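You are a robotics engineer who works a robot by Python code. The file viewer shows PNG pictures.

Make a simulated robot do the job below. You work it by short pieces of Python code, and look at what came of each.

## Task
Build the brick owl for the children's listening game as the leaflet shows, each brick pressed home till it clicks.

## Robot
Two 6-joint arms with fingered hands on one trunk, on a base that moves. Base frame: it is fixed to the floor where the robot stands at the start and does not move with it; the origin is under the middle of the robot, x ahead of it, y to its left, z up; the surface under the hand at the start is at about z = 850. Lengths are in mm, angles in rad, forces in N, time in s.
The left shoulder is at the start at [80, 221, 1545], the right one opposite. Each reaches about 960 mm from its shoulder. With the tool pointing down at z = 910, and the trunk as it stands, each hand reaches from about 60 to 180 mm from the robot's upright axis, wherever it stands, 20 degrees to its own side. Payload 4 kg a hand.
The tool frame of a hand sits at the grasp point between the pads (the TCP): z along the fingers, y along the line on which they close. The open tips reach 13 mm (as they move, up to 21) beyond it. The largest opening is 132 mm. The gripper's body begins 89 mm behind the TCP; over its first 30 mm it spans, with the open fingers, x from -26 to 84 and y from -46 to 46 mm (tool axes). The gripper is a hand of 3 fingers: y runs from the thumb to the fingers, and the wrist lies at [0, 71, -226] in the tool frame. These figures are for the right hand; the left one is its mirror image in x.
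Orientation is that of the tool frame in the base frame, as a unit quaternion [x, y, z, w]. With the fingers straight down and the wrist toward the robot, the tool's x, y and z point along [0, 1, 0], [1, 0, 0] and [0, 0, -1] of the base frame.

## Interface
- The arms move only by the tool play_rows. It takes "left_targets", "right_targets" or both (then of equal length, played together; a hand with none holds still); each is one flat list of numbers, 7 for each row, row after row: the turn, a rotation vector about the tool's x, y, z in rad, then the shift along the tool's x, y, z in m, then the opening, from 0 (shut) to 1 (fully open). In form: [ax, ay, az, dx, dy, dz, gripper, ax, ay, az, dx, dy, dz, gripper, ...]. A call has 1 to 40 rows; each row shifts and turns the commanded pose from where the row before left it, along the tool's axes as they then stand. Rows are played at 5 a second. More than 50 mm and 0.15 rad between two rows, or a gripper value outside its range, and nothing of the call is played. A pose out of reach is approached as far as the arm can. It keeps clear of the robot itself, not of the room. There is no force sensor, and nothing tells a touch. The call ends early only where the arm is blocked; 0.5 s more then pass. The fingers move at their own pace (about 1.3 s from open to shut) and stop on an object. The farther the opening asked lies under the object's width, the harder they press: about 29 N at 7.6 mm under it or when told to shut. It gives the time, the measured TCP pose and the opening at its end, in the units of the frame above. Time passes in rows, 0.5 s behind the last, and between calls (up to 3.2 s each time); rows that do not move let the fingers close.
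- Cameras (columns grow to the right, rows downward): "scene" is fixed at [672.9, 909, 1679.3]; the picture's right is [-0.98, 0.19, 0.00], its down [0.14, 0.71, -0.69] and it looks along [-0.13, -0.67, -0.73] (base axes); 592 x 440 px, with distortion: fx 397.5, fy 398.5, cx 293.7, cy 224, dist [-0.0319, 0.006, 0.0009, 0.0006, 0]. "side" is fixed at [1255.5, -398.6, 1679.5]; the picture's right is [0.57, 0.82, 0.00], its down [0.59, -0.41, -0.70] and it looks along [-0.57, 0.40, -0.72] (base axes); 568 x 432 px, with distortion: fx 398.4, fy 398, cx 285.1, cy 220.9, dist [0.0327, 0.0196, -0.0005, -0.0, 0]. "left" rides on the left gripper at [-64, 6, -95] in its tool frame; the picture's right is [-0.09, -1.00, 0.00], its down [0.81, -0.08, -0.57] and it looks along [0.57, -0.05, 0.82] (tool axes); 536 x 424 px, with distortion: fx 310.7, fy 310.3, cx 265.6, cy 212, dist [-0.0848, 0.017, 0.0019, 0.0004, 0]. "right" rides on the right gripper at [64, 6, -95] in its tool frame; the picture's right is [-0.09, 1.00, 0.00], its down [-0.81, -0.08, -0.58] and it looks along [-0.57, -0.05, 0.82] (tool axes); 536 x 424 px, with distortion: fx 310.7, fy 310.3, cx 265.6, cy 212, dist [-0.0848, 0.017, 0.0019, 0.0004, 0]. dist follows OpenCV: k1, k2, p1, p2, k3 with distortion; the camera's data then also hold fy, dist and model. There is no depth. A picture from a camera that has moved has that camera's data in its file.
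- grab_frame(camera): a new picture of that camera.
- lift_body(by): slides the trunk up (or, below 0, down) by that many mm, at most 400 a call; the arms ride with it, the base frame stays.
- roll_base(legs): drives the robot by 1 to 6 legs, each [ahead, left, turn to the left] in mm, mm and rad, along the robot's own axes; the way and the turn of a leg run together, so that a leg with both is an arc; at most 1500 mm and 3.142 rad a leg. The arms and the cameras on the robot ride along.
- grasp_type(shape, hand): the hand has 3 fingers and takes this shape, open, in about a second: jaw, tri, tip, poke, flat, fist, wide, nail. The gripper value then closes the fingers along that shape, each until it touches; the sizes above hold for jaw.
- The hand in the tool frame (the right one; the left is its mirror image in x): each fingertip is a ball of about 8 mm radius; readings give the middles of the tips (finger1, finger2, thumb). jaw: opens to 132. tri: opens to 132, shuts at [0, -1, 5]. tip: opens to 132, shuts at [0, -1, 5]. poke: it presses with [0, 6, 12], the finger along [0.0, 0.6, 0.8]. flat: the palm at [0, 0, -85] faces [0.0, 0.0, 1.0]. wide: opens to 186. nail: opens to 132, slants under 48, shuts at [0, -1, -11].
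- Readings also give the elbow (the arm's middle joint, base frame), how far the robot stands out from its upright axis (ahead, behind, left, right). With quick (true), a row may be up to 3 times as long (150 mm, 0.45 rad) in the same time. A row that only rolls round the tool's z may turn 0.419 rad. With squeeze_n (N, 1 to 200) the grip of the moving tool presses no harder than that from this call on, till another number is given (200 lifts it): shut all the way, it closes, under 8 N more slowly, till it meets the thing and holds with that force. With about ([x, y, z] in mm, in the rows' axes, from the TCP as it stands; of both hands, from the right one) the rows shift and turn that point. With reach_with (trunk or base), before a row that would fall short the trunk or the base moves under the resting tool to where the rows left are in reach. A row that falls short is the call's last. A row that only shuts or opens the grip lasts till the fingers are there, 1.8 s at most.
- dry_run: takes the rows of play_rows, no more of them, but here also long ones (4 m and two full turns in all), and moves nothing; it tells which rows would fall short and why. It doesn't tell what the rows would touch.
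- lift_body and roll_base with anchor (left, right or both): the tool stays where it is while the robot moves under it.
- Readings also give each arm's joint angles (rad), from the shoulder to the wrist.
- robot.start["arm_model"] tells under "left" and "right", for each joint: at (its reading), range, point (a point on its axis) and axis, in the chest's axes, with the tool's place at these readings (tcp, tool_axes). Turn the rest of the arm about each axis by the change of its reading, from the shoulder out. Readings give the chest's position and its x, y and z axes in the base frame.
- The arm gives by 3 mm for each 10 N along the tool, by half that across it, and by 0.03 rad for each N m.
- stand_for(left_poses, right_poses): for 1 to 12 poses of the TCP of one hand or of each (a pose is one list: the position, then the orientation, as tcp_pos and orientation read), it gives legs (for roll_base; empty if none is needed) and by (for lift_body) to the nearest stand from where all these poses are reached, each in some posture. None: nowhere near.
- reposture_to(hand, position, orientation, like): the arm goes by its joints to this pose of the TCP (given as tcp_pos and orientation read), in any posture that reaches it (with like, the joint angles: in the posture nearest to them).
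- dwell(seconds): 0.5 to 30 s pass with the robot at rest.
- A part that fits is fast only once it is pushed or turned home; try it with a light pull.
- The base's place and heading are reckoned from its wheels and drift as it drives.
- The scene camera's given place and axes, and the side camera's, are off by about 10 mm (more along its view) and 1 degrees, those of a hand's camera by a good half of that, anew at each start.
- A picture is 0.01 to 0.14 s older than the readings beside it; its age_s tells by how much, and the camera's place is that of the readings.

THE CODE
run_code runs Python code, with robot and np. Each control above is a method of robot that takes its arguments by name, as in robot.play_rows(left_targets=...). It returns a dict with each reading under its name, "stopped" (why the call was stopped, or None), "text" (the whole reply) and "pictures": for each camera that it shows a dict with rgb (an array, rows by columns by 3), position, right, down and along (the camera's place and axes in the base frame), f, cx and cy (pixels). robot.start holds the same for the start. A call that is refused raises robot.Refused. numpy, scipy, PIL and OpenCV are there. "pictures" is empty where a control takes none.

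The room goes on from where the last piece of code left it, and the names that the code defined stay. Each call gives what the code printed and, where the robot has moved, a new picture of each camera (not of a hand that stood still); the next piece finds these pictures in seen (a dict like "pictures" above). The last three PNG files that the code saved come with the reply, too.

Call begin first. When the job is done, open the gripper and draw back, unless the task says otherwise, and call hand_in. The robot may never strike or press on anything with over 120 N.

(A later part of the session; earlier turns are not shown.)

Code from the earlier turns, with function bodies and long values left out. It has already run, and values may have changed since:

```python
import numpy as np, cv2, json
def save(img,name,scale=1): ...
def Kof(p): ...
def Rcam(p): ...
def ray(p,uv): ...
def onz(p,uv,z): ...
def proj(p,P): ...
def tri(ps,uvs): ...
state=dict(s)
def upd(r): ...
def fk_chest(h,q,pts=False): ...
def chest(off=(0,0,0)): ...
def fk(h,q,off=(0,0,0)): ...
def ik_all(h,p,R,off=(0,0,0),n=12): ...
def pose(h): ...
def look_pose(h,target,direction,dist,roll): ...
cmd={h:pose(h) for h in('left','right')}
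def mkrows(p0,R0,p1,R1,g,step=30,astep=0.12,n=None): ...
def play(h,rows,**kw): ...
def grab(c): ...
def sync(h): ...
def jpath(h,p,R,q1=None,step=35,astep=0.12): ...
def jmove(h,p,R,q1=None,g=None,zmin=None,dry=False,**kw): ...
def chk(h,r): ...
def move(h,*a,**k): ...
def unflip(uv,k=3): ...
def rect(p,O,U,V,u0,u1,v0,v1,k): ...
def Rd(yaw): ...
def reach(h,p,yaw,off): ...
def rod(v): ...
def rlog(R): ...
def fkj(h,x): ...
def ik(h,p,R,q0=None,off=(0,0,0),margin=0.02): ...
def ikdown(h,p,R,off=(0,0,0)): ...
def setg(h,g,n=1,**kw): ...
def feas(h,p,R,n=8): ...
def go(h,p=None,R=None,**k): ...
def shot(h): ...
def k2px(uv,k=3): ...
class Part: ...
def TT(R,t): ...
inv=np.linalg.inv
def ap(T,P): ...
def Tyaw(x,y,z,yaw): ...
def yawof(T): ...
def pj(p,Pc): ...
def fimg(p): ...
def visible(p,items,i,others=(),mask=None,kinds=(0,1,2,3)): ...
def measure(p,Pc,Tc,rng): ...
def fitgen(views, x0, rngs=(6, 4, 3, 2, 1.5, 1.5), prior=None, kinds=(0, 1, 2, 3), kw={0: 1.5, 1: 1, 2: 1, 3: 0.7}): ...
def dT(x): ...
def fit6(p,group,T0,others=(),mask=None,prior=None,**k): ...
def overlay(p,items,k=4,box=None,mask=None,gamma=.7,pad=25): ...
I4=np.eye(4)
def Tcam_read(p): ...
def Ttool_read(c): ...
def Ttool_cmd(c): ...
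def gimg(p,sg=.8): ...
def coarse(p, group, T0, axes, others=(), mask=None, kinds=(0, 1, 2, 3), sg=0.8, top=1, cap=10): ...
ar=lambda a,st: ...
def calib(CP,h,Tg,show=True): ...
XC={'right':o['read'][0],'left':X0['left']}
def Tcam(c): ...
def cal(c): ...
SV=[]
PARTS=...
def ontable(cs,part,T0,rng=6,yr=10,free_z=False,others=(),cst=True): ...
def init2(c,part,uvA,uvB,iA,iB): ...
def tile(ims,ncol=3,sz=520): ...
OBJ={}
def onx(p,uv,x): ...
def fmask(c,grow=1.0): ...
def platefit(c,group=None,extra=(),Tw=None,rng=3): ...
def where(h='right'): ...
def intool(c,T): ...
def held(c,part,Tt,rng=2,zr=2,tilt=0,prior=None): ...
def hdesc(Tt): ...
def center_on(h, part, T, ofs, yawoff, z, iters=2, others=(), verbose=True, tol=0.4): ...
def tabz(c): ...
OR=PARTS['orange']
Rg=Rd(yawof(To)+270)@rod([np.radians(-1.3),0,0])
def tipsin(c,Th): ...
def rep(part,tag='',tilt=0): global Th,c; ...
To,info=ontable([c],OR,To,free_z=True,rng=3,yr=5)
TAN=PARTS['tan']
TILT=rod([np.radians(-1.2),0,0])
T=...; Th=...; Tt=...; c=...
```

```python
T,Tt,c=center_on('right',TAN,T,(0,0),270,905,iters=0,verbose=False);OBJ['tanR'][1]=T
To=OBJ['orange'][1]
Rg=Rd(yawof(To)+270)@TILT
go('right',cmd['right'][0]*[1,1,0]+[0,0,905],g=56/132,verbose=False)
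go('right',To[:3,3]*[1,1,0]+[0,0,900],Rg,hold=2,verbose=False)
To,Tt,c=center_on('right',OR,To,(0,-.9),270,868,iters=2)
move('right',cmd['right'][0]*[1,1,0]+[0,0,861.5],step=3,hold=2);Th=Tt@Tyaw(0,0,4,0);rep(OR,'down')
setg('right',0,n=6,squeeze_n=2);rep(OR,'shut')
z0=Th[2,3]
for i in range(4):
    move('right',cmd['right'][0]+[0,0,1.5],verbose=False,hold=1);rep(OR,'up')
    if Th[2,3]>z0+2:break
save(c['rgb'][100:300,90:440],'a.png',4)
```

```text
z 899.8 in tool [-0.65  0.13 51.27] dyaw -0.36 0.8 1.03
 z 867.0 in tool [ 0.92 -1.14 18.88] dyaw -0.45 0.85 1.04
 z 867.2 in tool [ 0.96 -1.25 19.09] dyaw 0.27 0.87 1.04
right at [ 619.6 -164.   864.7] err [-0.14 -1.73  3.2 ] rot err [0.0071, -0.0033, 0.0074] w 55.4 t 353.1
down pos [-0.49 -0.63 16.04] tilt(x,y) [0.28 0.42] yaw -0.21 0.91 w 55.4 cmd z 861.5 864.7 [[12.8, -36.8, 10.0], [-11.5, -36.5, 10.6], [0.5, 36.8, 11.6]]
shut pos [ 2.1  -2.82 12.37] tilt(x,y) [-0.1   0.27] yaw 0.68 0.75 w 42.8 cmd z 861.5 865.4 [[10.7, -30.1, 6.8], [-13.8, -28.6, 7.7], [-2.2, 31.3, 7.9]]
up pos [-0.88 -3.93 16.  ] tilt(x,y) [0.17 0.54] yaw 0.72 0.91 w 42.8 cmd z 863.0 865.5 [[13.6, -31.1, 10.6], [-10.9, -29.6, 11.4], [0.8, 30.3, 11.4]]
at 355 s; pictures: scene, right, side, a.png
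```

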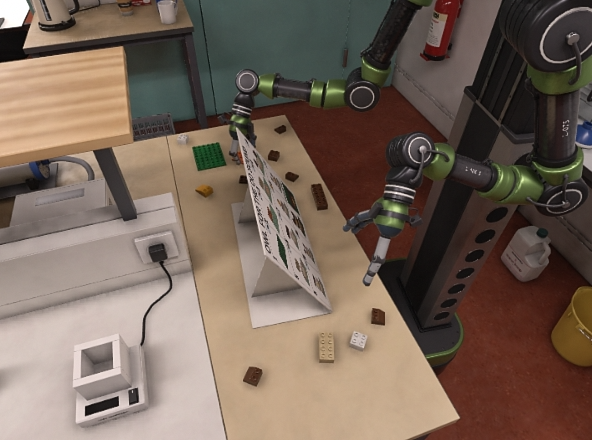

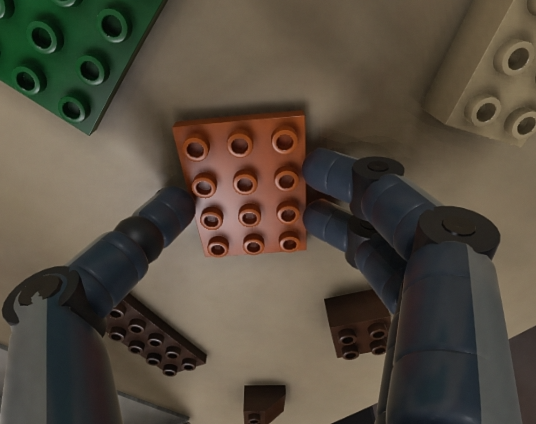

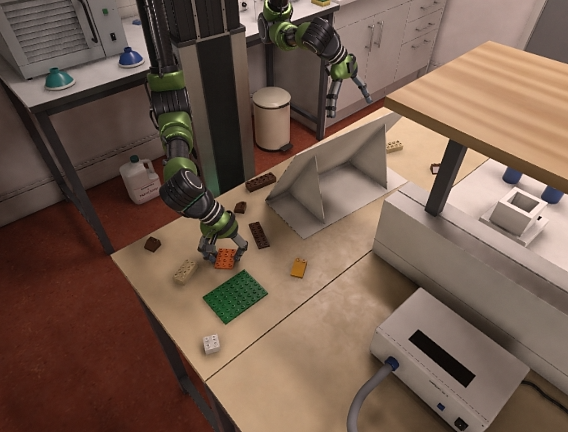

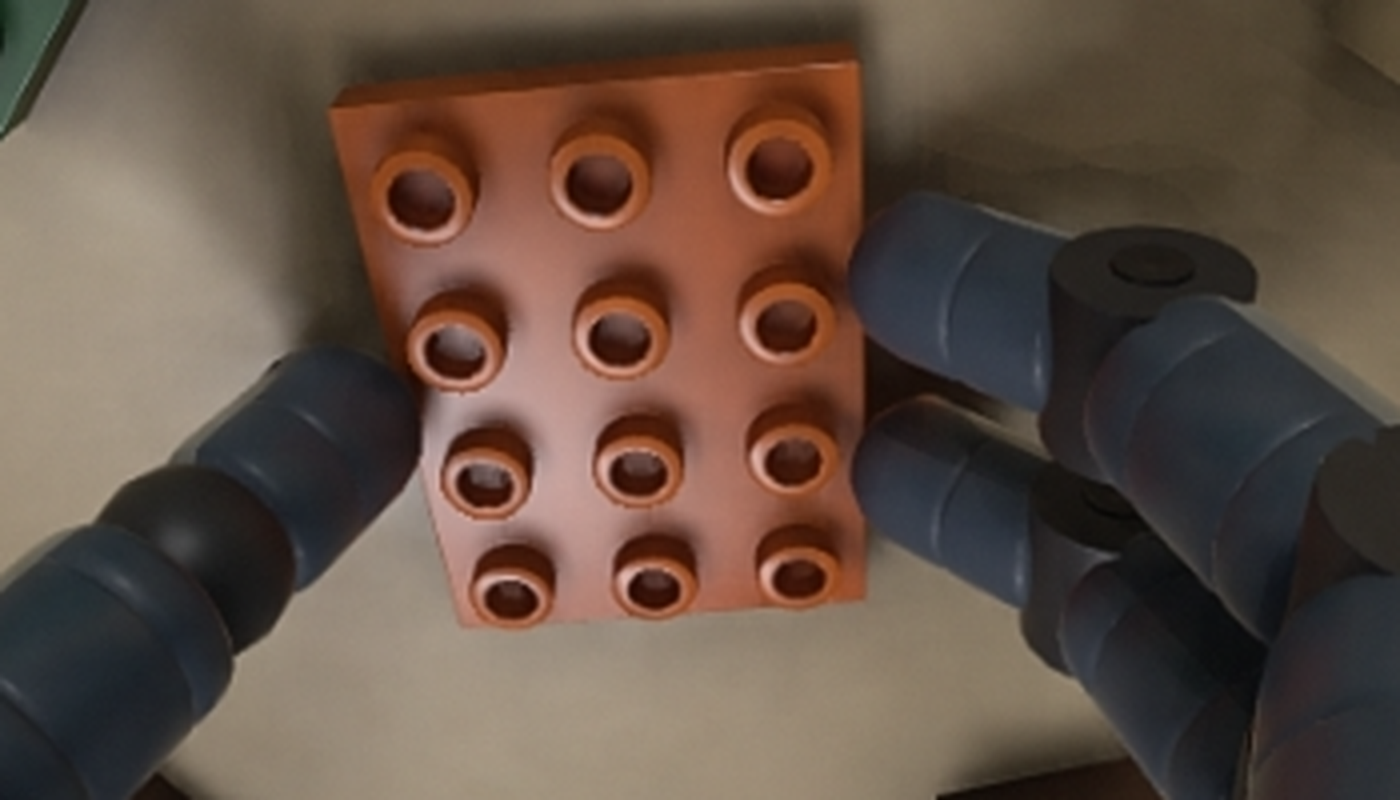

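```python
z0=Th[2,3]
for i in range(5):
    move('right',cmd['right'][0]+[0,0,1.5],verbose=False,hold=1);rep(OR,'up')
    if Th[2,3]>z0+2:break
save(c['rgb'][100:300,90:440],'a.png',4)
```

```text
up pos [-0.81 -3.9  16.32] tilt(x,y) [0.16 0.57] yaw 0.70 0.91 w 42.9 cmd z 864.5 865.8 [[13.1, -30.1, 11.1], [-11.0, -29.5, 11.8], [0.7, 30.3, 11.7]]
up pos [-0.58 -3.63 16.57] tilt(x,y) [-0.02  0.94] yaw 0.81 0.91 w 42.3 cmd z 866.0 866.0 [[12.9, -29.8, 11.5], [-11.1, -29.2, 12.2], [-0.4, 28.9, 12.4]]
up pos [-0.49 -3.42 18.58] tilt(x,y) [0.12 0.98] yaw 0.89 0.9 w 39.3 cmd z 867.5 867.0 [[12.6, -28.0, 14.5], [-10.6, -28.0, 14.6], [-0.1, 27.6, 13.3]]
at 357 s; pictures: scene, right, side, a.png
```

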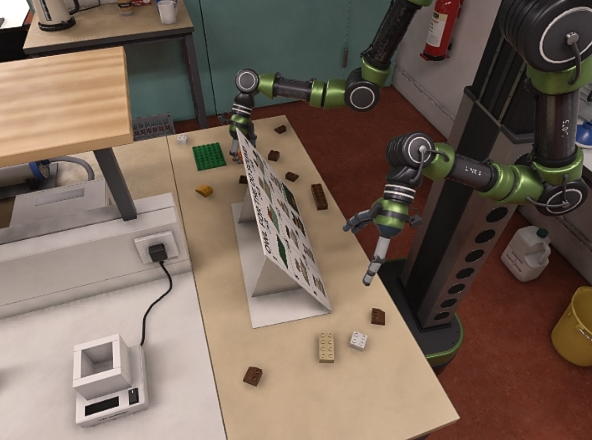

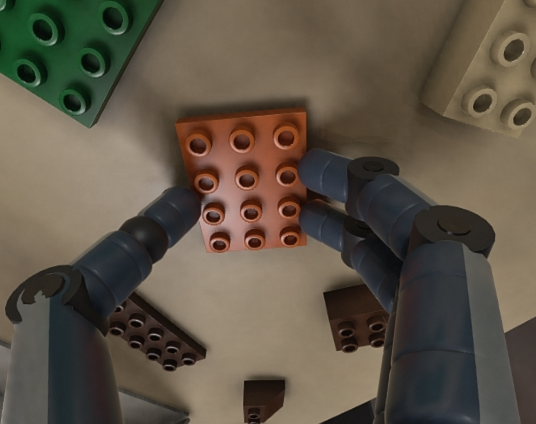

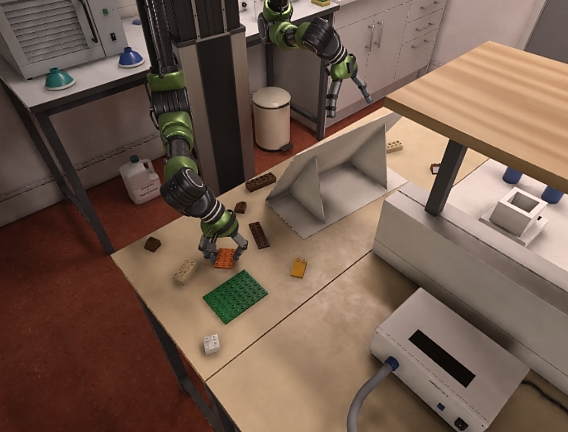

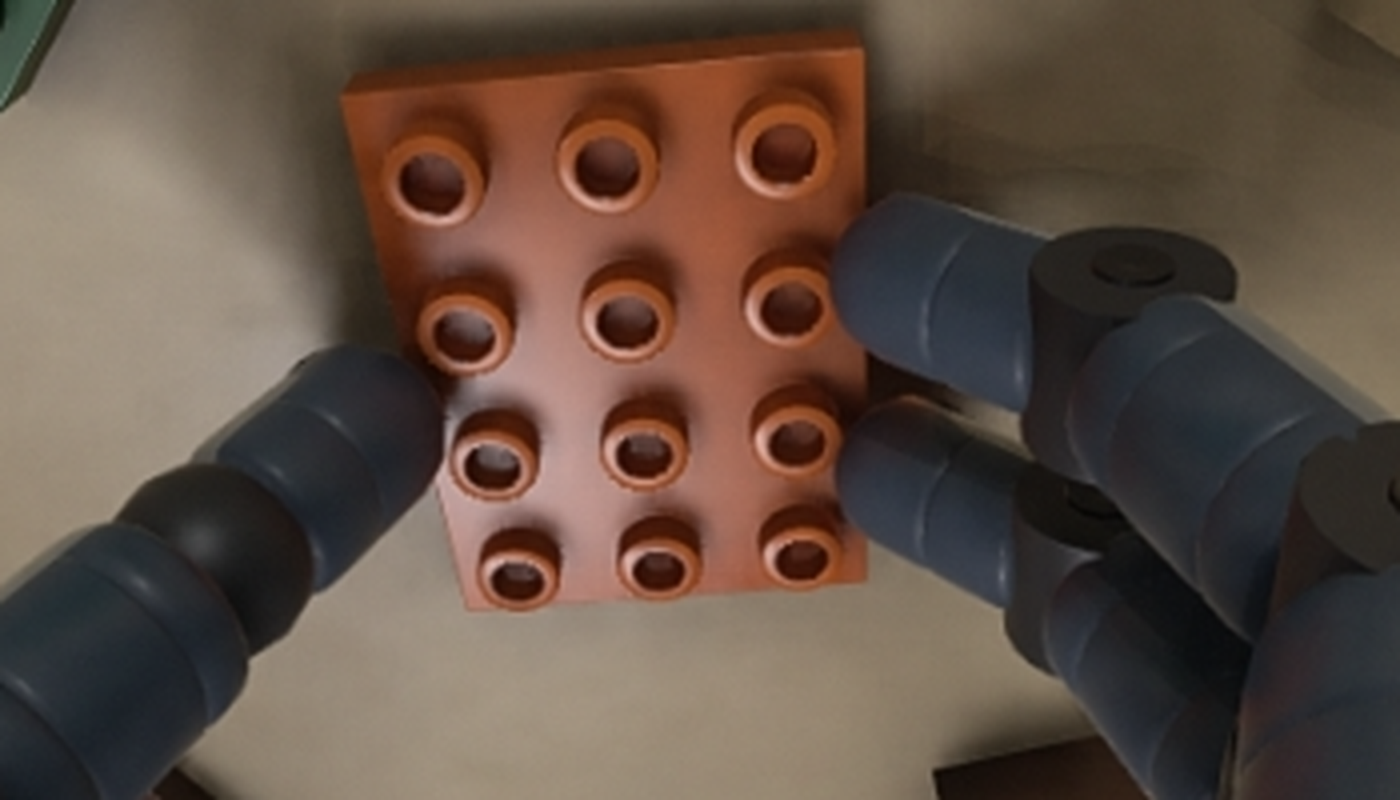

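```python
setg('right',55/132)
move('right',cmd['right'][0]+[0,0,35],verbose=False)
c=shot('right');To,info=ontable([c],OR,To,free_z=True,rng=5,yr=5);OBJ['orange'][1]=To;print(To[:3,3],yawof(To),info)
ZT=848.6
def held(c,part,Tt,rng=3.5,zr=2,tilt=0,prior=None,others=()):
    X=XC[c['hand']];m=fmask(c);best=None
    for rg,z in((1,1),(rng,zr)):
        ax={0:ar(rg,.5),1:ar(rg,.5),2:ar(z,1)}
        if tilt and rg>1: ax[3]=ar(tilt,2);ax[4]=ar(tilt,2);ax[5]=ar(2,2)
        T0,s0=coarse(c,[(part,I4)],inv(X)@Tt,ax,mask=m,others=others)
        T,info=fit6(c,[(part,I4)],T0,rngs=(2.5,2,1.5,1.5,1.2),mask=m,prior=prior,others=others)
        if best is None or info['inl']*info['w']>best[1]['inl']*best[1]['w']+.01:best=(X@T,info)
    return best
HELD={}
def tyaw(h): 
    R=cmd[h][1];return np.degrees(np.arctan2(R[1,1],R[0,1]))%360
def up(h,z,**k):
    p=cmd[h][0].copy();p[2]=z;return go(h,p,verbose=False,**k)
def pick(h,name,yawoff,ofs=(0,-.5),ht=17,sq=5,op=48,zh=905,lift=915):
    part,T=OBJ[name];R=Rd(yawof(T)+yawoff)
    if cmd[h][0][2]<zh-1: up(h,zh)
    p=T[:3,3]-R[:,0]*ofs[0]-R[:,1]*ofs[1];p[2]=cmd[h][0][2]
    go(h,p,R,g=op/132,verbose=False);up(h,zh,hold=2)
    T,Tt,c=center_on(h,part,T,ofs,yawoff,T[2,3]+ht+18,iters=1,verbose=False)
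    T,Tt,c=center_on(h,part,T,ofs,yawoff,T[2,3]+ht,iters=2,verbose=False)
    for k in range(3):
        if abs(Tt[2,3]-ht)<.6 and abs(Tt[0,3]-ofs[0])<.7:break
        move(h,cmd[h][0]+[0,0,ht-Tt[2,3]]+cmd[h][1][:,0]*(Tt[0,3]-ofs[0]),verbose=False,hold=1);T,Tt,c=center_on(h,part,T,ofs,yawoff,0,iters=0,verbose=False)
    print('before grip',hdesc(Tt));OBJ[name][1]=T
    setg(h,0,n=3,squeeze_n=sq)
    move(h,cmd[h][0]+[0,0,5],verbose=False,hold=1)
    c=shot(h);Th,info=held(c,part,Tt,tilt=4);print('held',hdesc(Th),info,'w',c['w'])
    assert abs(Th[2,3]-Tt[2,3])<2.5 and c['w']>22,'not held'
    up(h,lift,hold=1)
    c=shot(h);Th,info=held(c,part,Th);print('lifted',hdesc(Th),info,'w',c['w']);HELD[h]=(name,Th)
    return c,Th
def put(h,x,y,yaw,op=48,zt=None,lift=905):
    name,Th=HELD[h];R=Rd(yaw);zt=ZT if zt is None else zt
    p=np.array([x,y,0.])-R@Th[:3,3];p[2]=cmd[h][0][2]
    go(h,p,R,verbose=False);up(h,zt+Th[2,3]+6,step=15);up(h,zt+Th[2,3]-1.5,step=3,hold=1)
    c=shot(h);T=Ttool_read(c)@Th;T=Tyaw(T[0,3],T[1,3],zt,yawof(T))
    setg(h,op/132);up(h,lift,step=12,hold=1)
    c=shot(h);T,info=ontable([c],OBJ[name][0],T,free_z=True,rng=3,yr=5);OBJ[name][1]=T;print('put',name,T[:3,3],round(yawof(T),1),info);HELD[h]=None
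pick('right','tanR',270);put('right',655,-316,190)
pick('right','slA',270,ofs=(3,-.5));put('right',745,-312,190)
```

```text
[ 621.06 -160.85  847.93] -38.80976494669639 {'n': 517, 'inl': 0.84, 'med': 0.28, 'w': 1.01}
before grip pos [ 0.59 -0.66 17.13] tilt(x,y) [-0.45  0.13] yaw -0.08
held pos [ 0.66 -1.01 16.74] tilt(x,y) [-0.54 -0.3 ] yaw 0.20 {'n': 355, 'inl': 0.92, 'med': 0.19, 'w': 1.0} w 27.5
lifted pos [ 0.53 -1.09 16.9 ] tilt(x,y) [-0.43 -0.11] yaw 0.35 {'n': 355, 'inl': 0.87, 'med': 0.23, 'w': 0.95} w 27.5
put tanR [ 655.43 -316.11  848.51] -80.2 {'n': 392, 'inl': 0.89, 'med': 0.24, 'w': 1.02}
before grip pos [ 2.83  0.74 17.08] tilt(x,y) [-0.15  0.31] yaw 0.37
held pos [ 2.9  -1.38 17.18] tilt(x,y) [-2.41 -0.07] yaw -0.54 {'n': 155, 'inl': 0.86, 'med': 0.25, 'w': 1.04} w 27.9
lifted pos [ 2.84 -1.66 16.62] tilt(x,y) [-1.    0.77] yaw 0.13 {'n': 156, 'inl': 0.87, 'med': 0.28, 'w': 1.16} w 27.9
put slA [ 744.86 -312.05  846.67] -79.8 {'n': 195, 'inl': 0.83, 'med': 0.27, 'w': 1.19}
at 392 s; pictures: scene, right, side
```

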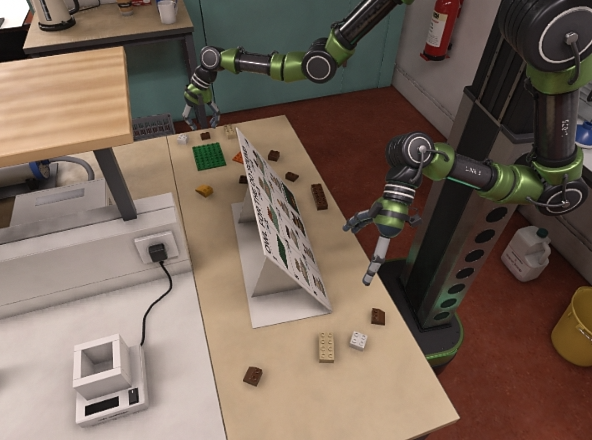

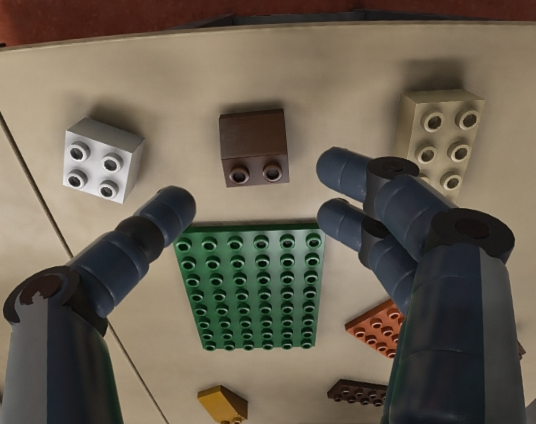

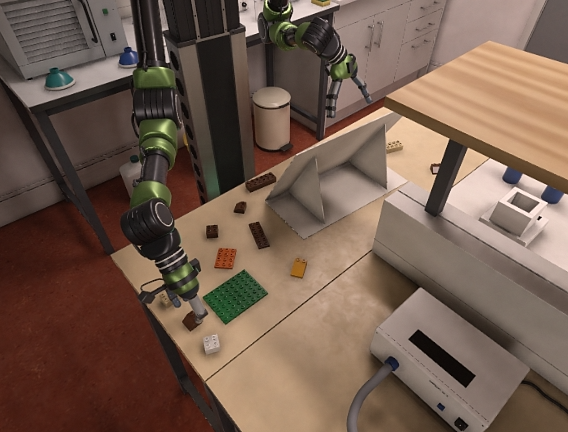

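```python
c=shot('right');B22=PARTS['b22']
T0=init2(c,B22,(77,151),(108,190),(8,-8),(-8,8))
T,info=ontable([c],B22,T0,free_z=True,rng=3);OBJ['whR']=[B22,T];print(T[:3,3],yawof(T),info)
c_=SV[1];T0=init2(c_,B22,(938-536,48),(945-536,93),(8,-8),(-8,8));T,info=ontable([c_],B22,T0,free_z=True,rng=3);OBJ['spare']=[B22,T];print('spare',T[:3,3],yawof(T),info)
go('right',[470,-380,930],Rd(187),g=1,hold=3)
c=shot('right');CC=c
save(c['rgb'],'a.png',3)
print('    '+''.join('%-6d'%y for y in range(-180,180,60)))
for p in[(450,-382,862),(520,-300,862),(620,-160,862),(738,-194,875),(738,-194,950)]:
    print('   ',''.join('#' if ikdown('right',p,Rd(y))[1]<.5 else '.' for y in range(-180,180,10)),p)
```

```text
[ 823.53 -299.16  846.49] -18.179931317543733 {'n': 266, 'inl': 0.93, 'med': 0.18, 'w': 1.04}
spare [ 519.78 -145.51  846.62] -27.986355819533603 {'n': 244, 'inl': 0.93, 'med': 0.18, 'w': 0.99}
right at [ 471.7 -379.3  930.8] err [1.7 0.7 0.8] rot err [0.0013, 0.0015, 0.0023] w 131.0 t 394.5
    -180  -120  -60   0     60    120   
    ########............###########.#### (450, -382, 862)
    #########............############.## (520, -300, 862)
    ############...........############. (620, -160, 862)
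    ##########..............###########. (738, -194, 875)
    ###############.....###############. (738, -194, 950)
at 395 s; pictures: scene, right, side, a.png
```

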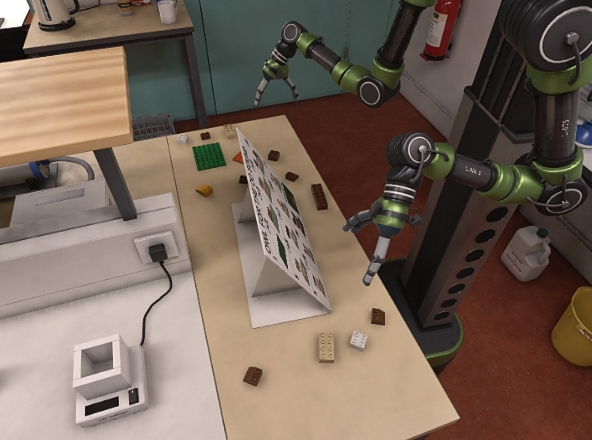

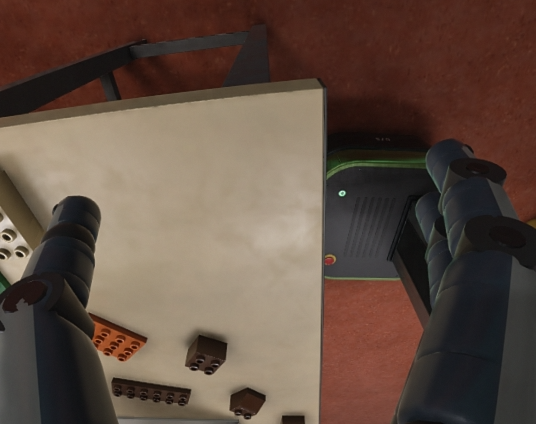

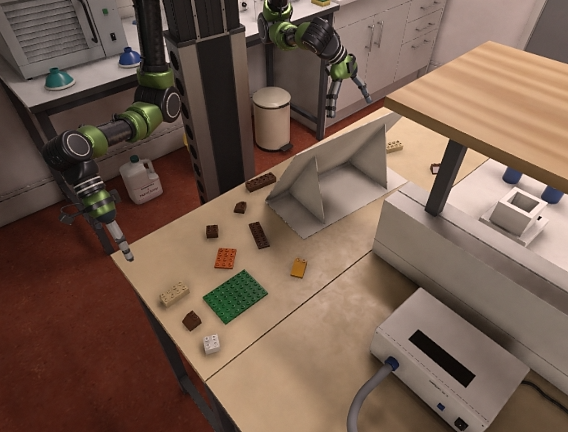

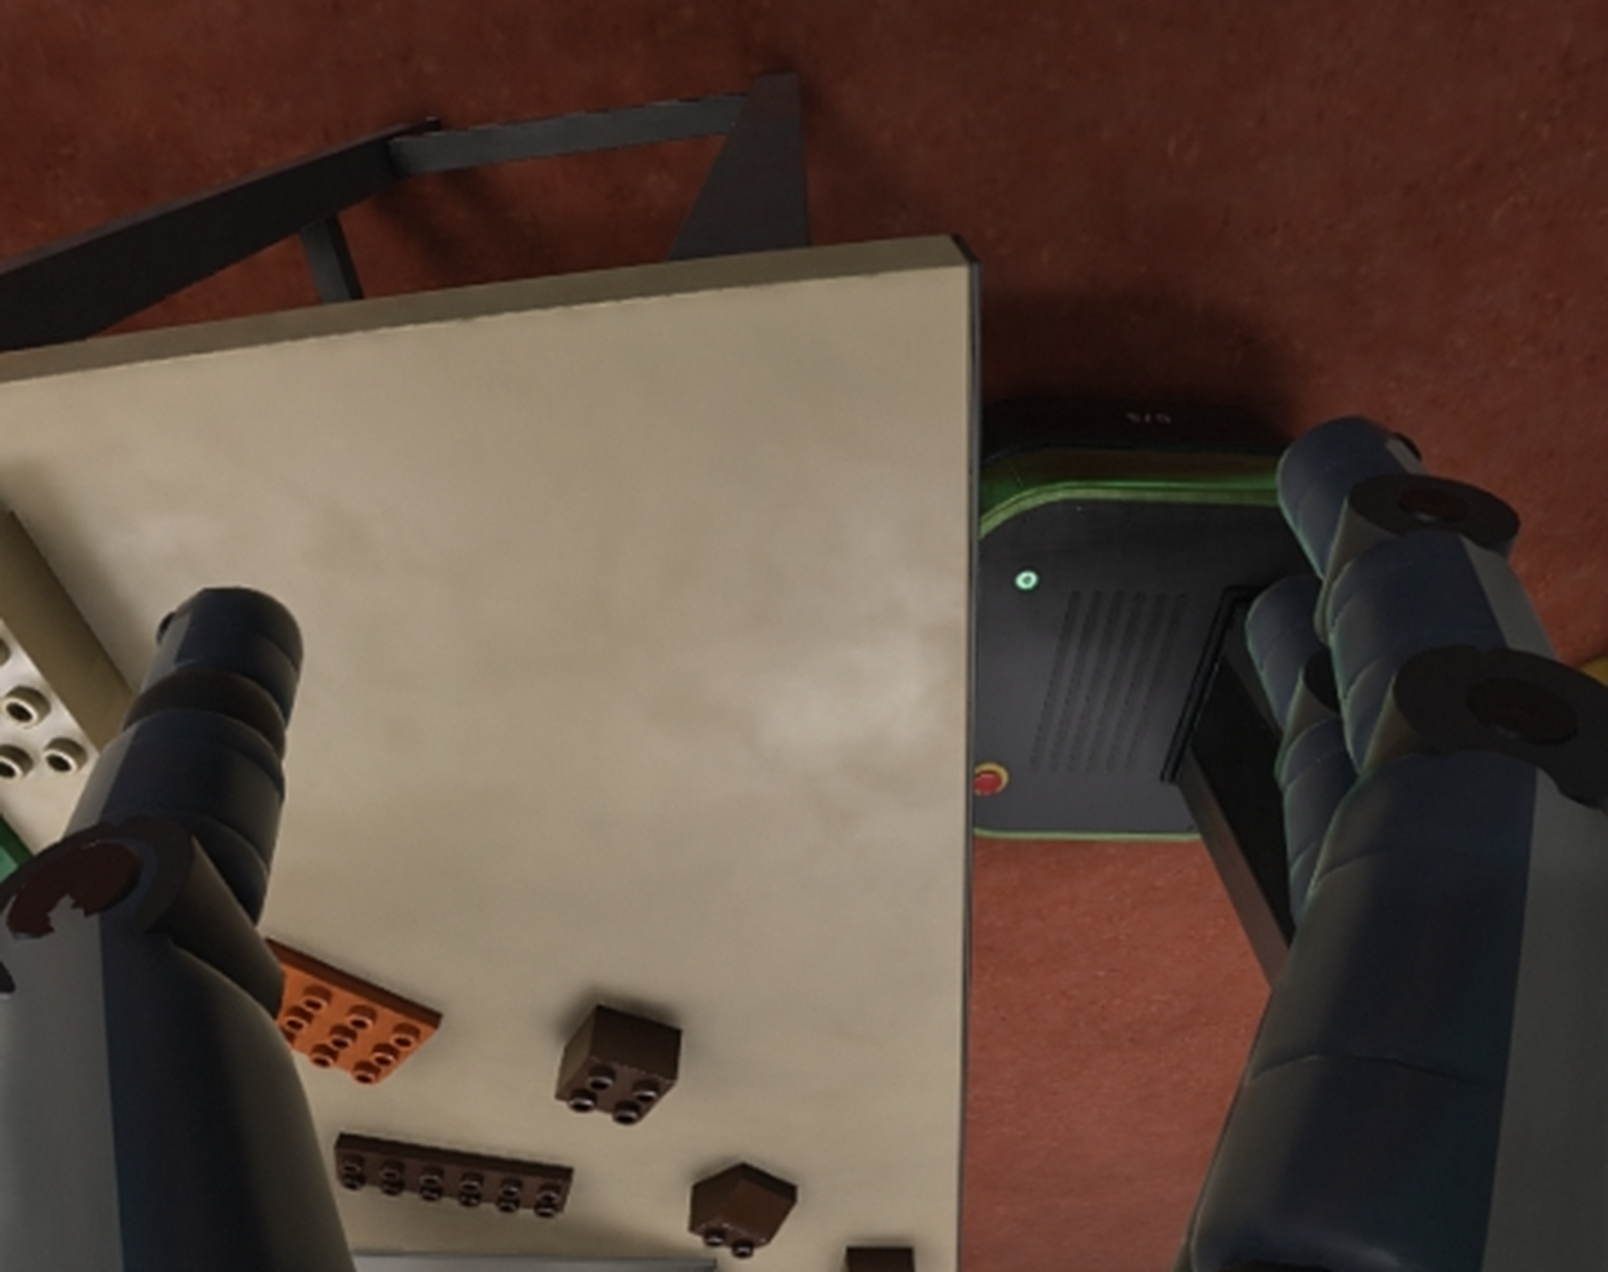

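```python
E=onz(cal(CC),k2px([(968,265),(978,264),(600,303),(200,357),(968,700),(975,700),(960,1100)]),ZT);print(E)
To=OBJ['orange'][1]
go('right',[560,-250,930],Rd(205),g=56/132,verbose=False)
go('right',To[:3,3]*[1,1,0]+[0,0,900],Rd(yawof(To)+270),hold=2,verbose=False)
To,Tt,c=center_on('right',OR,To,(-3,-.5),270,868,iters=2)
up('right',864,step=3,hold=1)
setg('right',41/132,n=4,squeeze_n=2);Th=Tt@Tyaw(0,0,3,0);rep(OR,'shut')
for p,y in[((600,-190),231),((570,-235),225),((530,-295),205),((495,-335),180)]:
    go('right',[p[0],p[1],864],Rd(y),step=8,astep=.06,verbose=False,hold=1);rep(OR,'drag')
    assert np.hypot(Th[0,3]+3,Th[1,3])<6 and abs(yawof(Th))<6
```

```text
[[ 436.4  -405.18  848.6 ]
 [ 434.53 -405.43  848.6 ]
 [ 506.03 -396.27  848.6 ]
 [ 588.77 -385.36  848.6 ]
 [ 422.8  -300.34  848.6 ]
 [ 421.04 -300.38  848.6 ]
 [ 398.49 -104.92  848.6 ]]
 z 898.7 in tool [ 1.15 -1.39 50.58] dyaw 0.19 0.84 1.03
 z 868.1 in tool [-3.65 -1.45 19.44] dyaw 0.03 0.87 1.04
 z 868.1 in tool [-2.4   0.31 19.38] dyaw -0.04 0.83 1.05
shut pos [-2.85 -0.71 15.88] tilt(x,y) [ 0.43 -0.29] yaw 0.44 0.89 w 42.6 cmd z 864.0 864.1 [[15.2, -31.4, 10.4], [-9.6, -30.4, 11.1], [2.2, 29.3, 11.3]]
drag pos [-2.77 -1.28 15.9 ] tilt(x,y) [ 0.53 -0.37] yaw 0.47 0.93 w 42.2 cmd z 864.0 863.9 [[15.0, -30.3, 11.3], [-8.7, -29.7, 10.4], [2.3, 30.1, 11.8]]
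drag pos [-2.85 -1.61 15.89] tilt(x,y) [ 0.15 -0.44] yaw 0.13 0.92 w 42.2 cmd z 864.0 864.5 [[15.0, -30.8, 11.2], [-8.7, -30.0, 10.4], [2.7, 29.7, 11.8]]
drag pos [-3.12 -1.53 15.99] tilt(x,y) [ 0.28 -0.2 ] yaw 0.20 0.93 w 41.8 cmd z 864.0 863.7 [[15.3, -30.6, 11.5], [-8.4, -29.9, 10.6], [2.9, 29.8, 11.8]]
drag pos [-3.33 -1.36 16.41] tilt(x,y) [ 0.27 -0.06] yaw 0.24 0.92 w 42.4 cmd z 864.0 864.1 [[15.2, -30.0, 9.8], [-8.2, -29.7, 11.1], [2.5, 28.6, 12.7]]
at 411 s; pictures: scene, right, side
```

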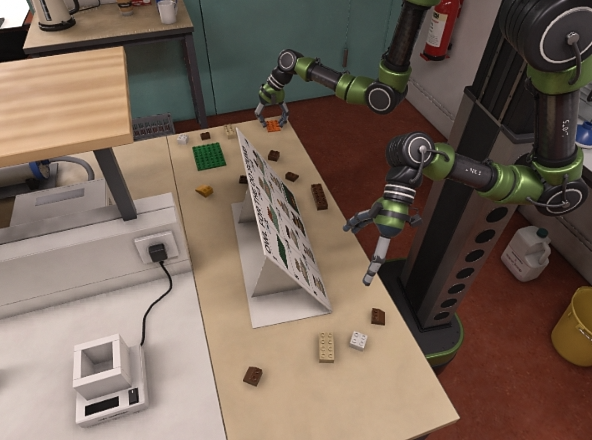

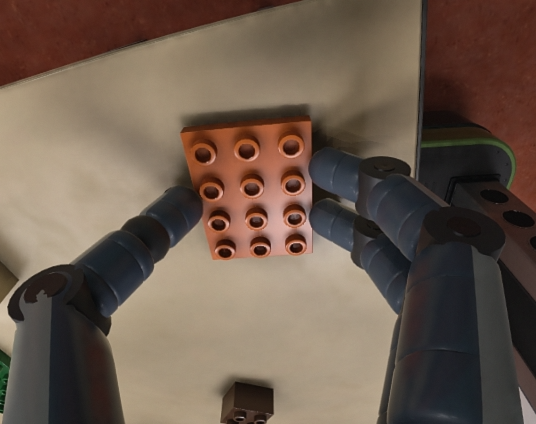

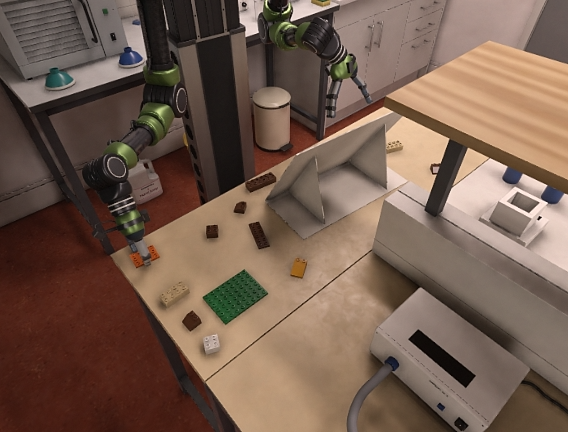

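```python
COR=np.array([435.5,-405.3,0]);EA=np.array([.992,.127,0]);EB=np.array([-.127,.992,0])
go('right',COR+32*EA+35*EB+[0,0,864],Rd(147),step=6,astep=.06,verbose=False,hold=1);rep(OR,'drag');print(state['right_joint angles'])
def draw(c,Pw,k=3,col=(255,0,0),im=None):
    if im is None: im=cv2.resize(c['rgb'],None,fx=k,fy=k,interpolation=cv2.INTER_CUBIC)
    for u,v in (pj(c,ap(inv(Tcam(c)),Pw))+.5)*k-.5: cv2.circle(im,(int(u),int(v)),2,col,-1)
    return im
EDGE=np.array([COR+[0,0,ZT]+t*e for e in(EA,EB) for t in range(0,120,5)])
save(draw(c,EDGE),'a.png')
```

```text
drag pos [-3.59 -1.37 16.33] tilt(x,y) [ 0.24 -0.08] yaw -0.34 0.84 w 42.4 cmd z 864.0 865.7 [[15.2, -30.2, 9.6], [-8.2, -29.6, 11.0], [3.1, 28.6, 12.6]]
[0.829, -0.056, 0.0, 1.744, 0.192, -1.018, 2.841]
at 414 s; pictures: scene, right, side, a.png
```

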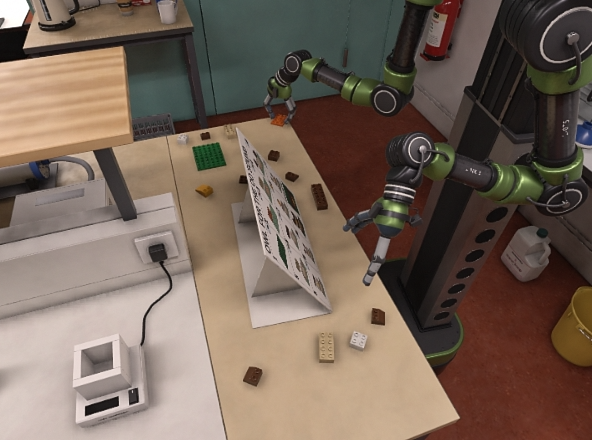

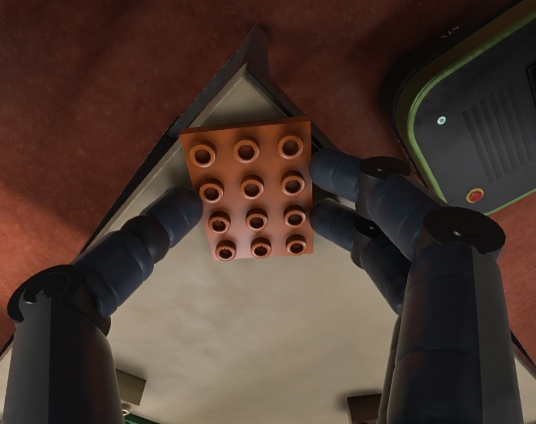

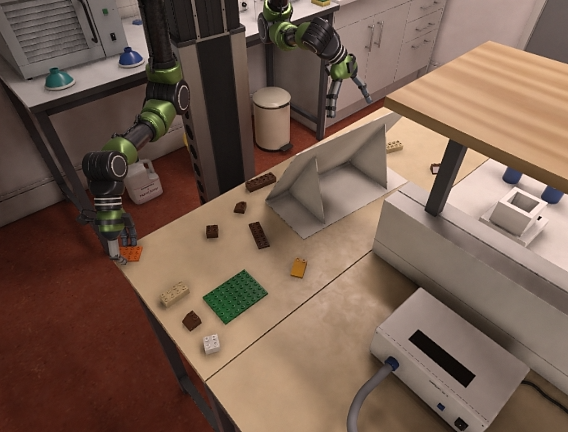

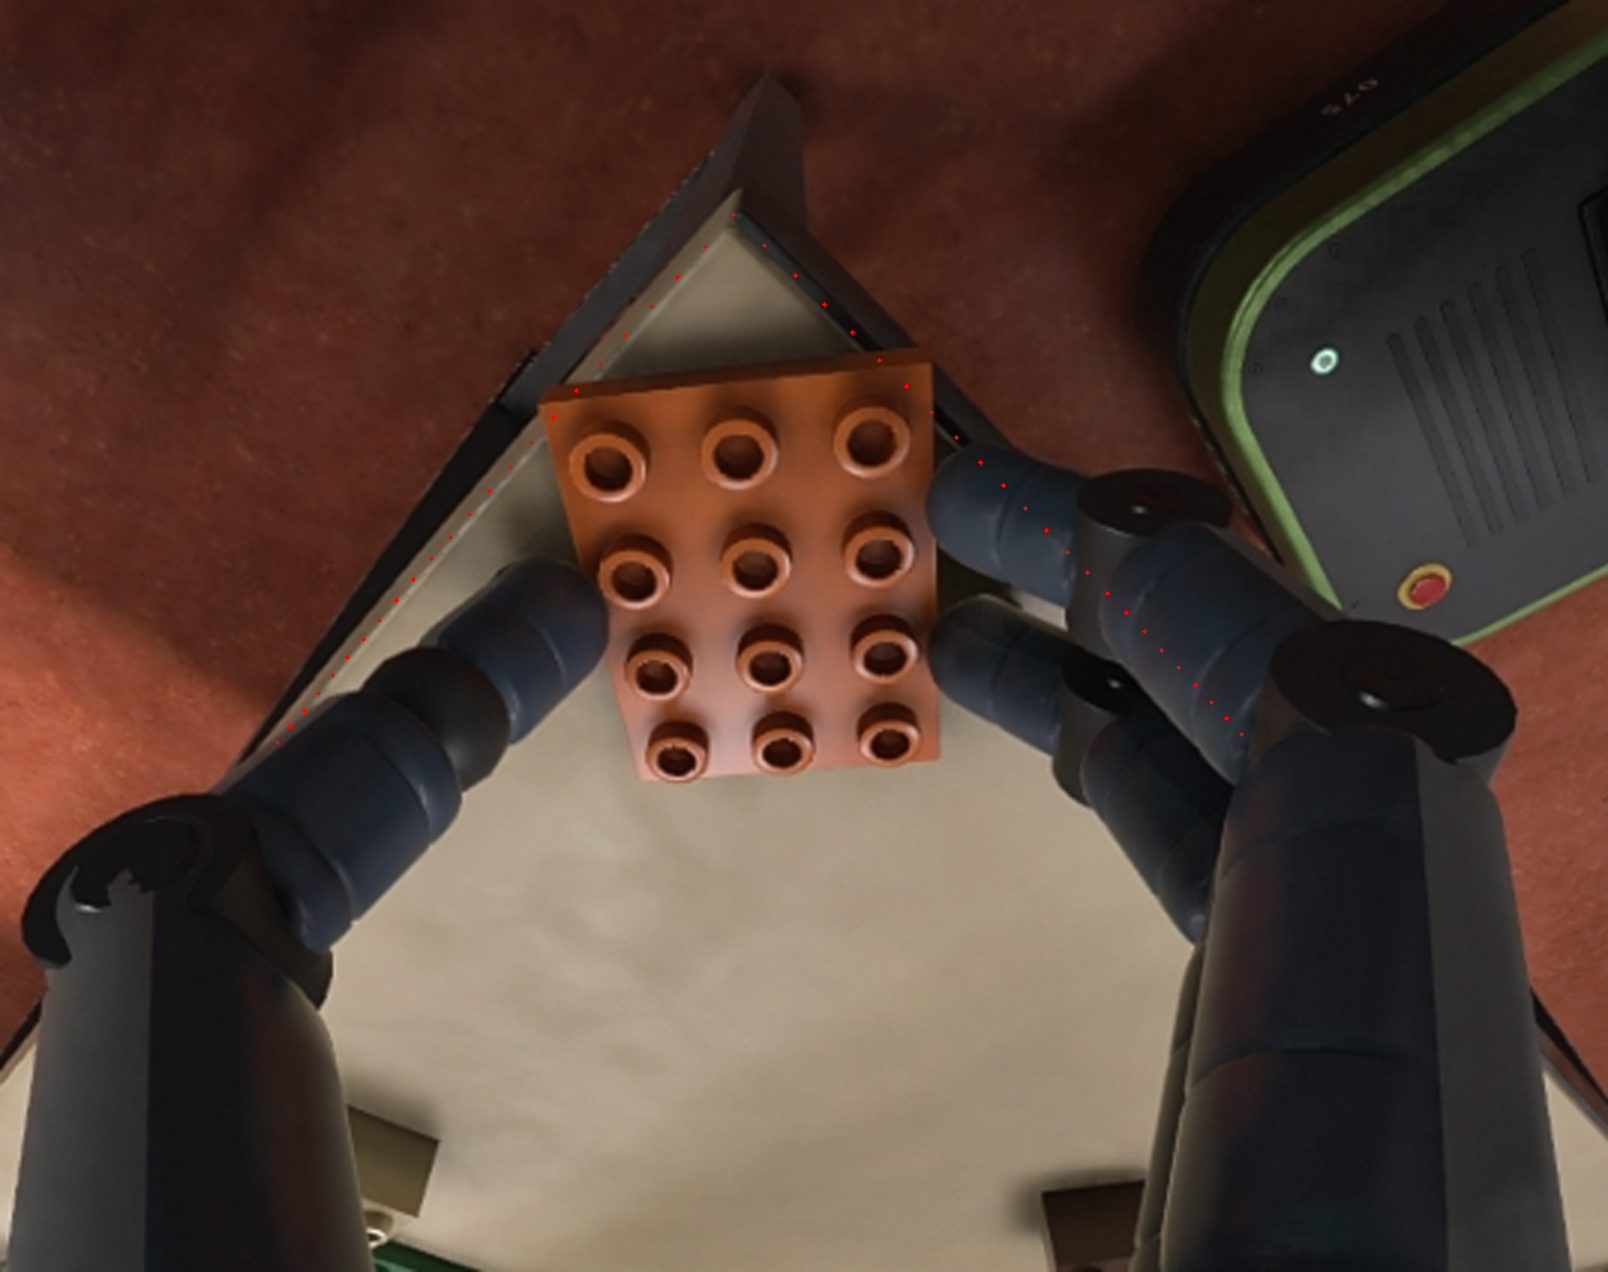

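```python
go('right',COR+18*EA+21*EB+[0,0,864.3],step=4,verbose=False,hold=1);rep(OR,'drag')
go('right',COR+9*EA+12*EB+[0,0,864.3],step=3,verbose=False,hold=1);rep(OR,'drag')
Pw=(Ttool_read(c)@Th)[:3,3]-COR;print('plate inside by',Pw@EA,Pw@EB)
assert min(Pw@EA,Pw@EB)>6
setg('right',54/132,n=2);rep(OR,'open')
for i in range(5):
    if Th[2,3]<13.3:break
    dz=min(2,Th[2,3]-12.9);move('right',cmd['right'][0]-[0,0,dz],verbose=False,hold=1);Th[2,3]-=dz/2;rep(OR,'down')
save(draw(c,EDGE),'a.png')
```

```text
drag pos [-3.64 -1.16 17.42] tilt(x,y) [ 0.24 -0.06] yaw -0.07 0.85 w 42.1 cmd z 864.3 865.4 [[15.6, -29.3, 12.4], [-8.0, -29.5, 12.2], [3.0, 28.8, 13.7]]
drag pos [-4.4  -1.18 17.35] tilt(x,y) [0.6  0.14] yaw -0.14 0.85 w 42.2 cmd z 864.3 867.0 [[16.2, -29.3, 12.5], [-7.4, -28.6, 12.7], [3.5, 27.5, 13.9]]
plate inside by 12.65064108448161 14.203861288641775
open pos [-4.29 -1.03 16.36] tilt(x,y) [0.35 0.02] yaw -0.17 0.86 w 53.3 cmd z 864.3 866.3 [[16.3, -35.1, 11.5], [-7.9, -35.5, 10.2], [4.0, 33.4, 11.9]]
down pos [-4.7  -1.08 15.05] tilt(x,y) [0.4  0.11] yaw -0.14 0.85 w 53.7 cmd z 862.3 864.1 [[16.7, -35.1, 10.2], [-7.4, -35.5, 9.0], [5.1, 35.2, 10.8]]
down pos [-3.92 -0.93 12.34] tilt(x,y) [0.41 0.02] yaw -0.13 0.85 w 53.7 cmd z 860.3 861.3 [[16.0, -35.0, 7.5], [-8.2, -35.4, 6.2], [4.3, 35.4, 8.2]]
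at 419 s; pictures: scene, right, side, a.png
```

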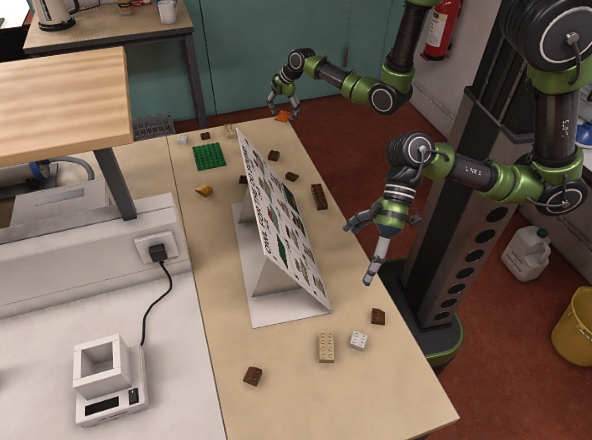

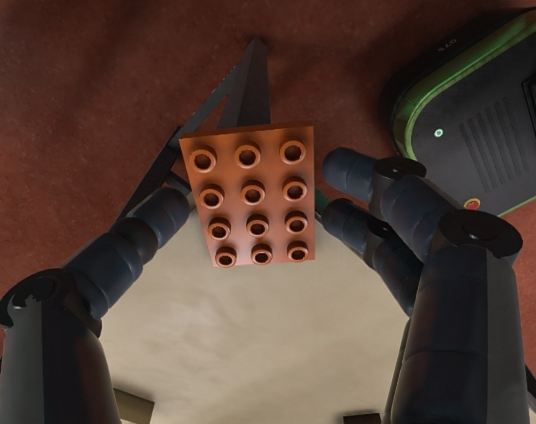

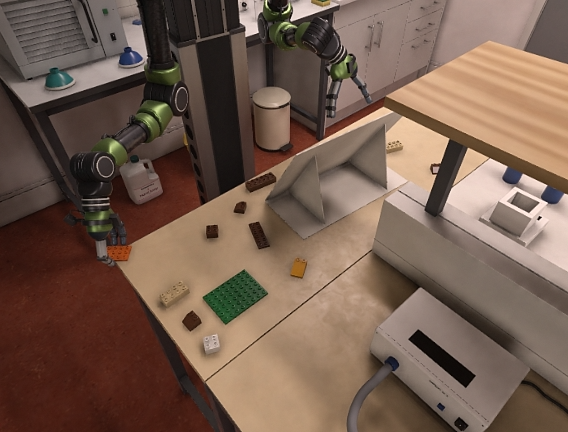

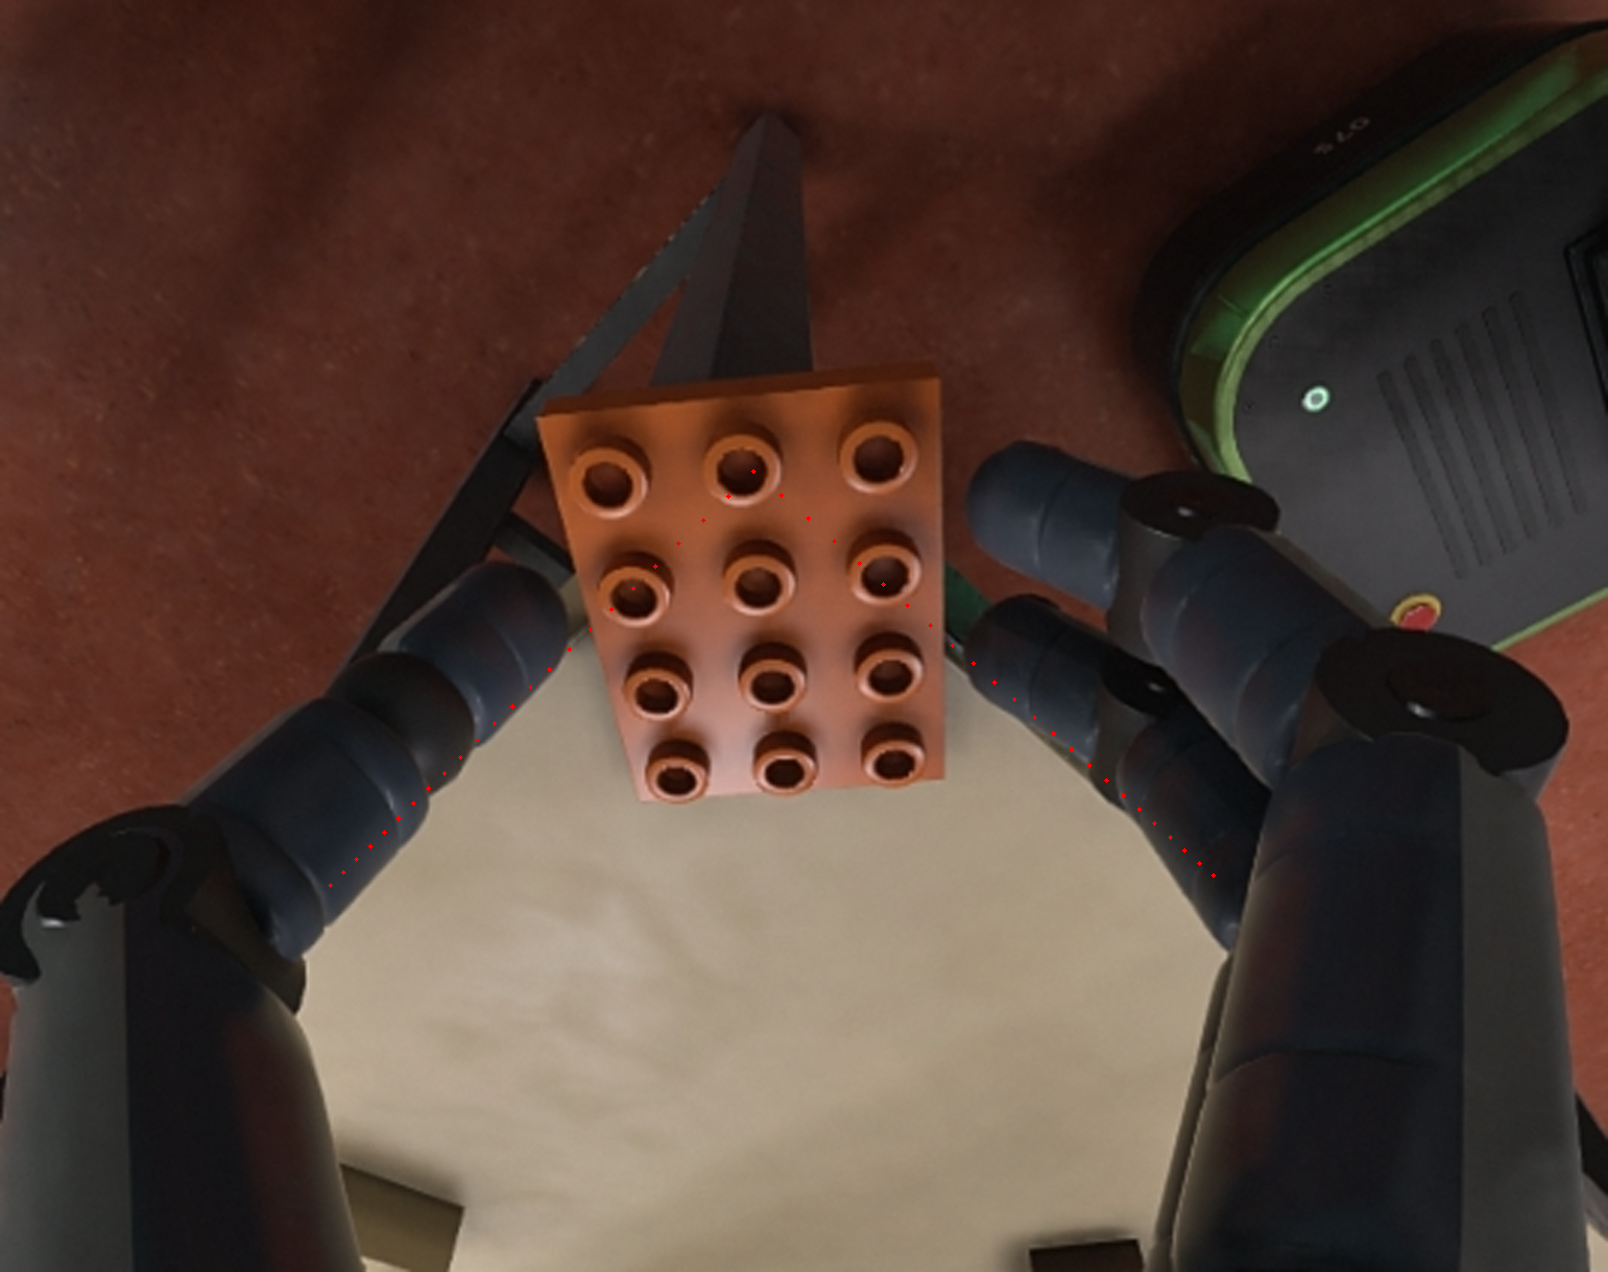

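```python
move('right',cmd['right'][0]+[0,0,.4],verbose=False)
setg('right',0,n=4,squeeze_n=3);rep(OR,'shut',tilt=2)
z0=Th[2,3]
for i in range(4):
    move('right',cmd['right'][0]+[0,0,1.5],verbose=False,hold=1);rep(OR,'up',tilt=2)
    if Th[2,3]>z0+2:break
save(c['rgb'][100:300,90:440],'a.png',4)
```

```text
shut pos [-5.78 -0.68 13.  ] tilt(x,y) [0.51 0.08] yaw -0.13 0.83 w 43.9 cmd z 860.7 861.2 [[17.8, -30.6, 8.0], [-6.7, -30.3, 6.7], [5.9, 30.2, 9.4]]
up pos [-5.63 -0.72 13.31] tilt(x,y) [0.44 0.04] yaw -0.07 0.86 w 43.8 cmd z 862.2 861.6 [[17.7, -30.6, 8.3], [-6.9, -30.3, 7.0], [5.7, 30.2, 9.7]]
up pos [-5.72 -0.79 13.61] tilt(x,y) [ 0.81 -0.15] yaw -0.08 0.83 w 43.7 cmd z 863.7 862.9 [[17.8, -30.7, 8.6], [-6.8, -30.4, 7.1], [5.7, 30.1, 10.2]]
up pos [-5.78 -0.8  13.69] tilt(x,y) [ 0.88 -0.17] yaw -0.10 0.83 w 43.5 cmd z 865.2 865.0 [[17.8, -30.8, 8.7], [-6.8, -30.4, 7.2], [5.8, 30.1, 10.3]]
up pos [-5.8  -0.81 13.71] tilt(x,y) [ 0.91 -0.12] yaw -0.09 0.82 w 43.5 cmd z 866.7 866.9 [[17.8, -30.8, 8.7], [-6.8, -30.4, 7.2], [5.8, 30.1, 10.3]]
at 423 s; pictures: scene, right, side, a.png
```

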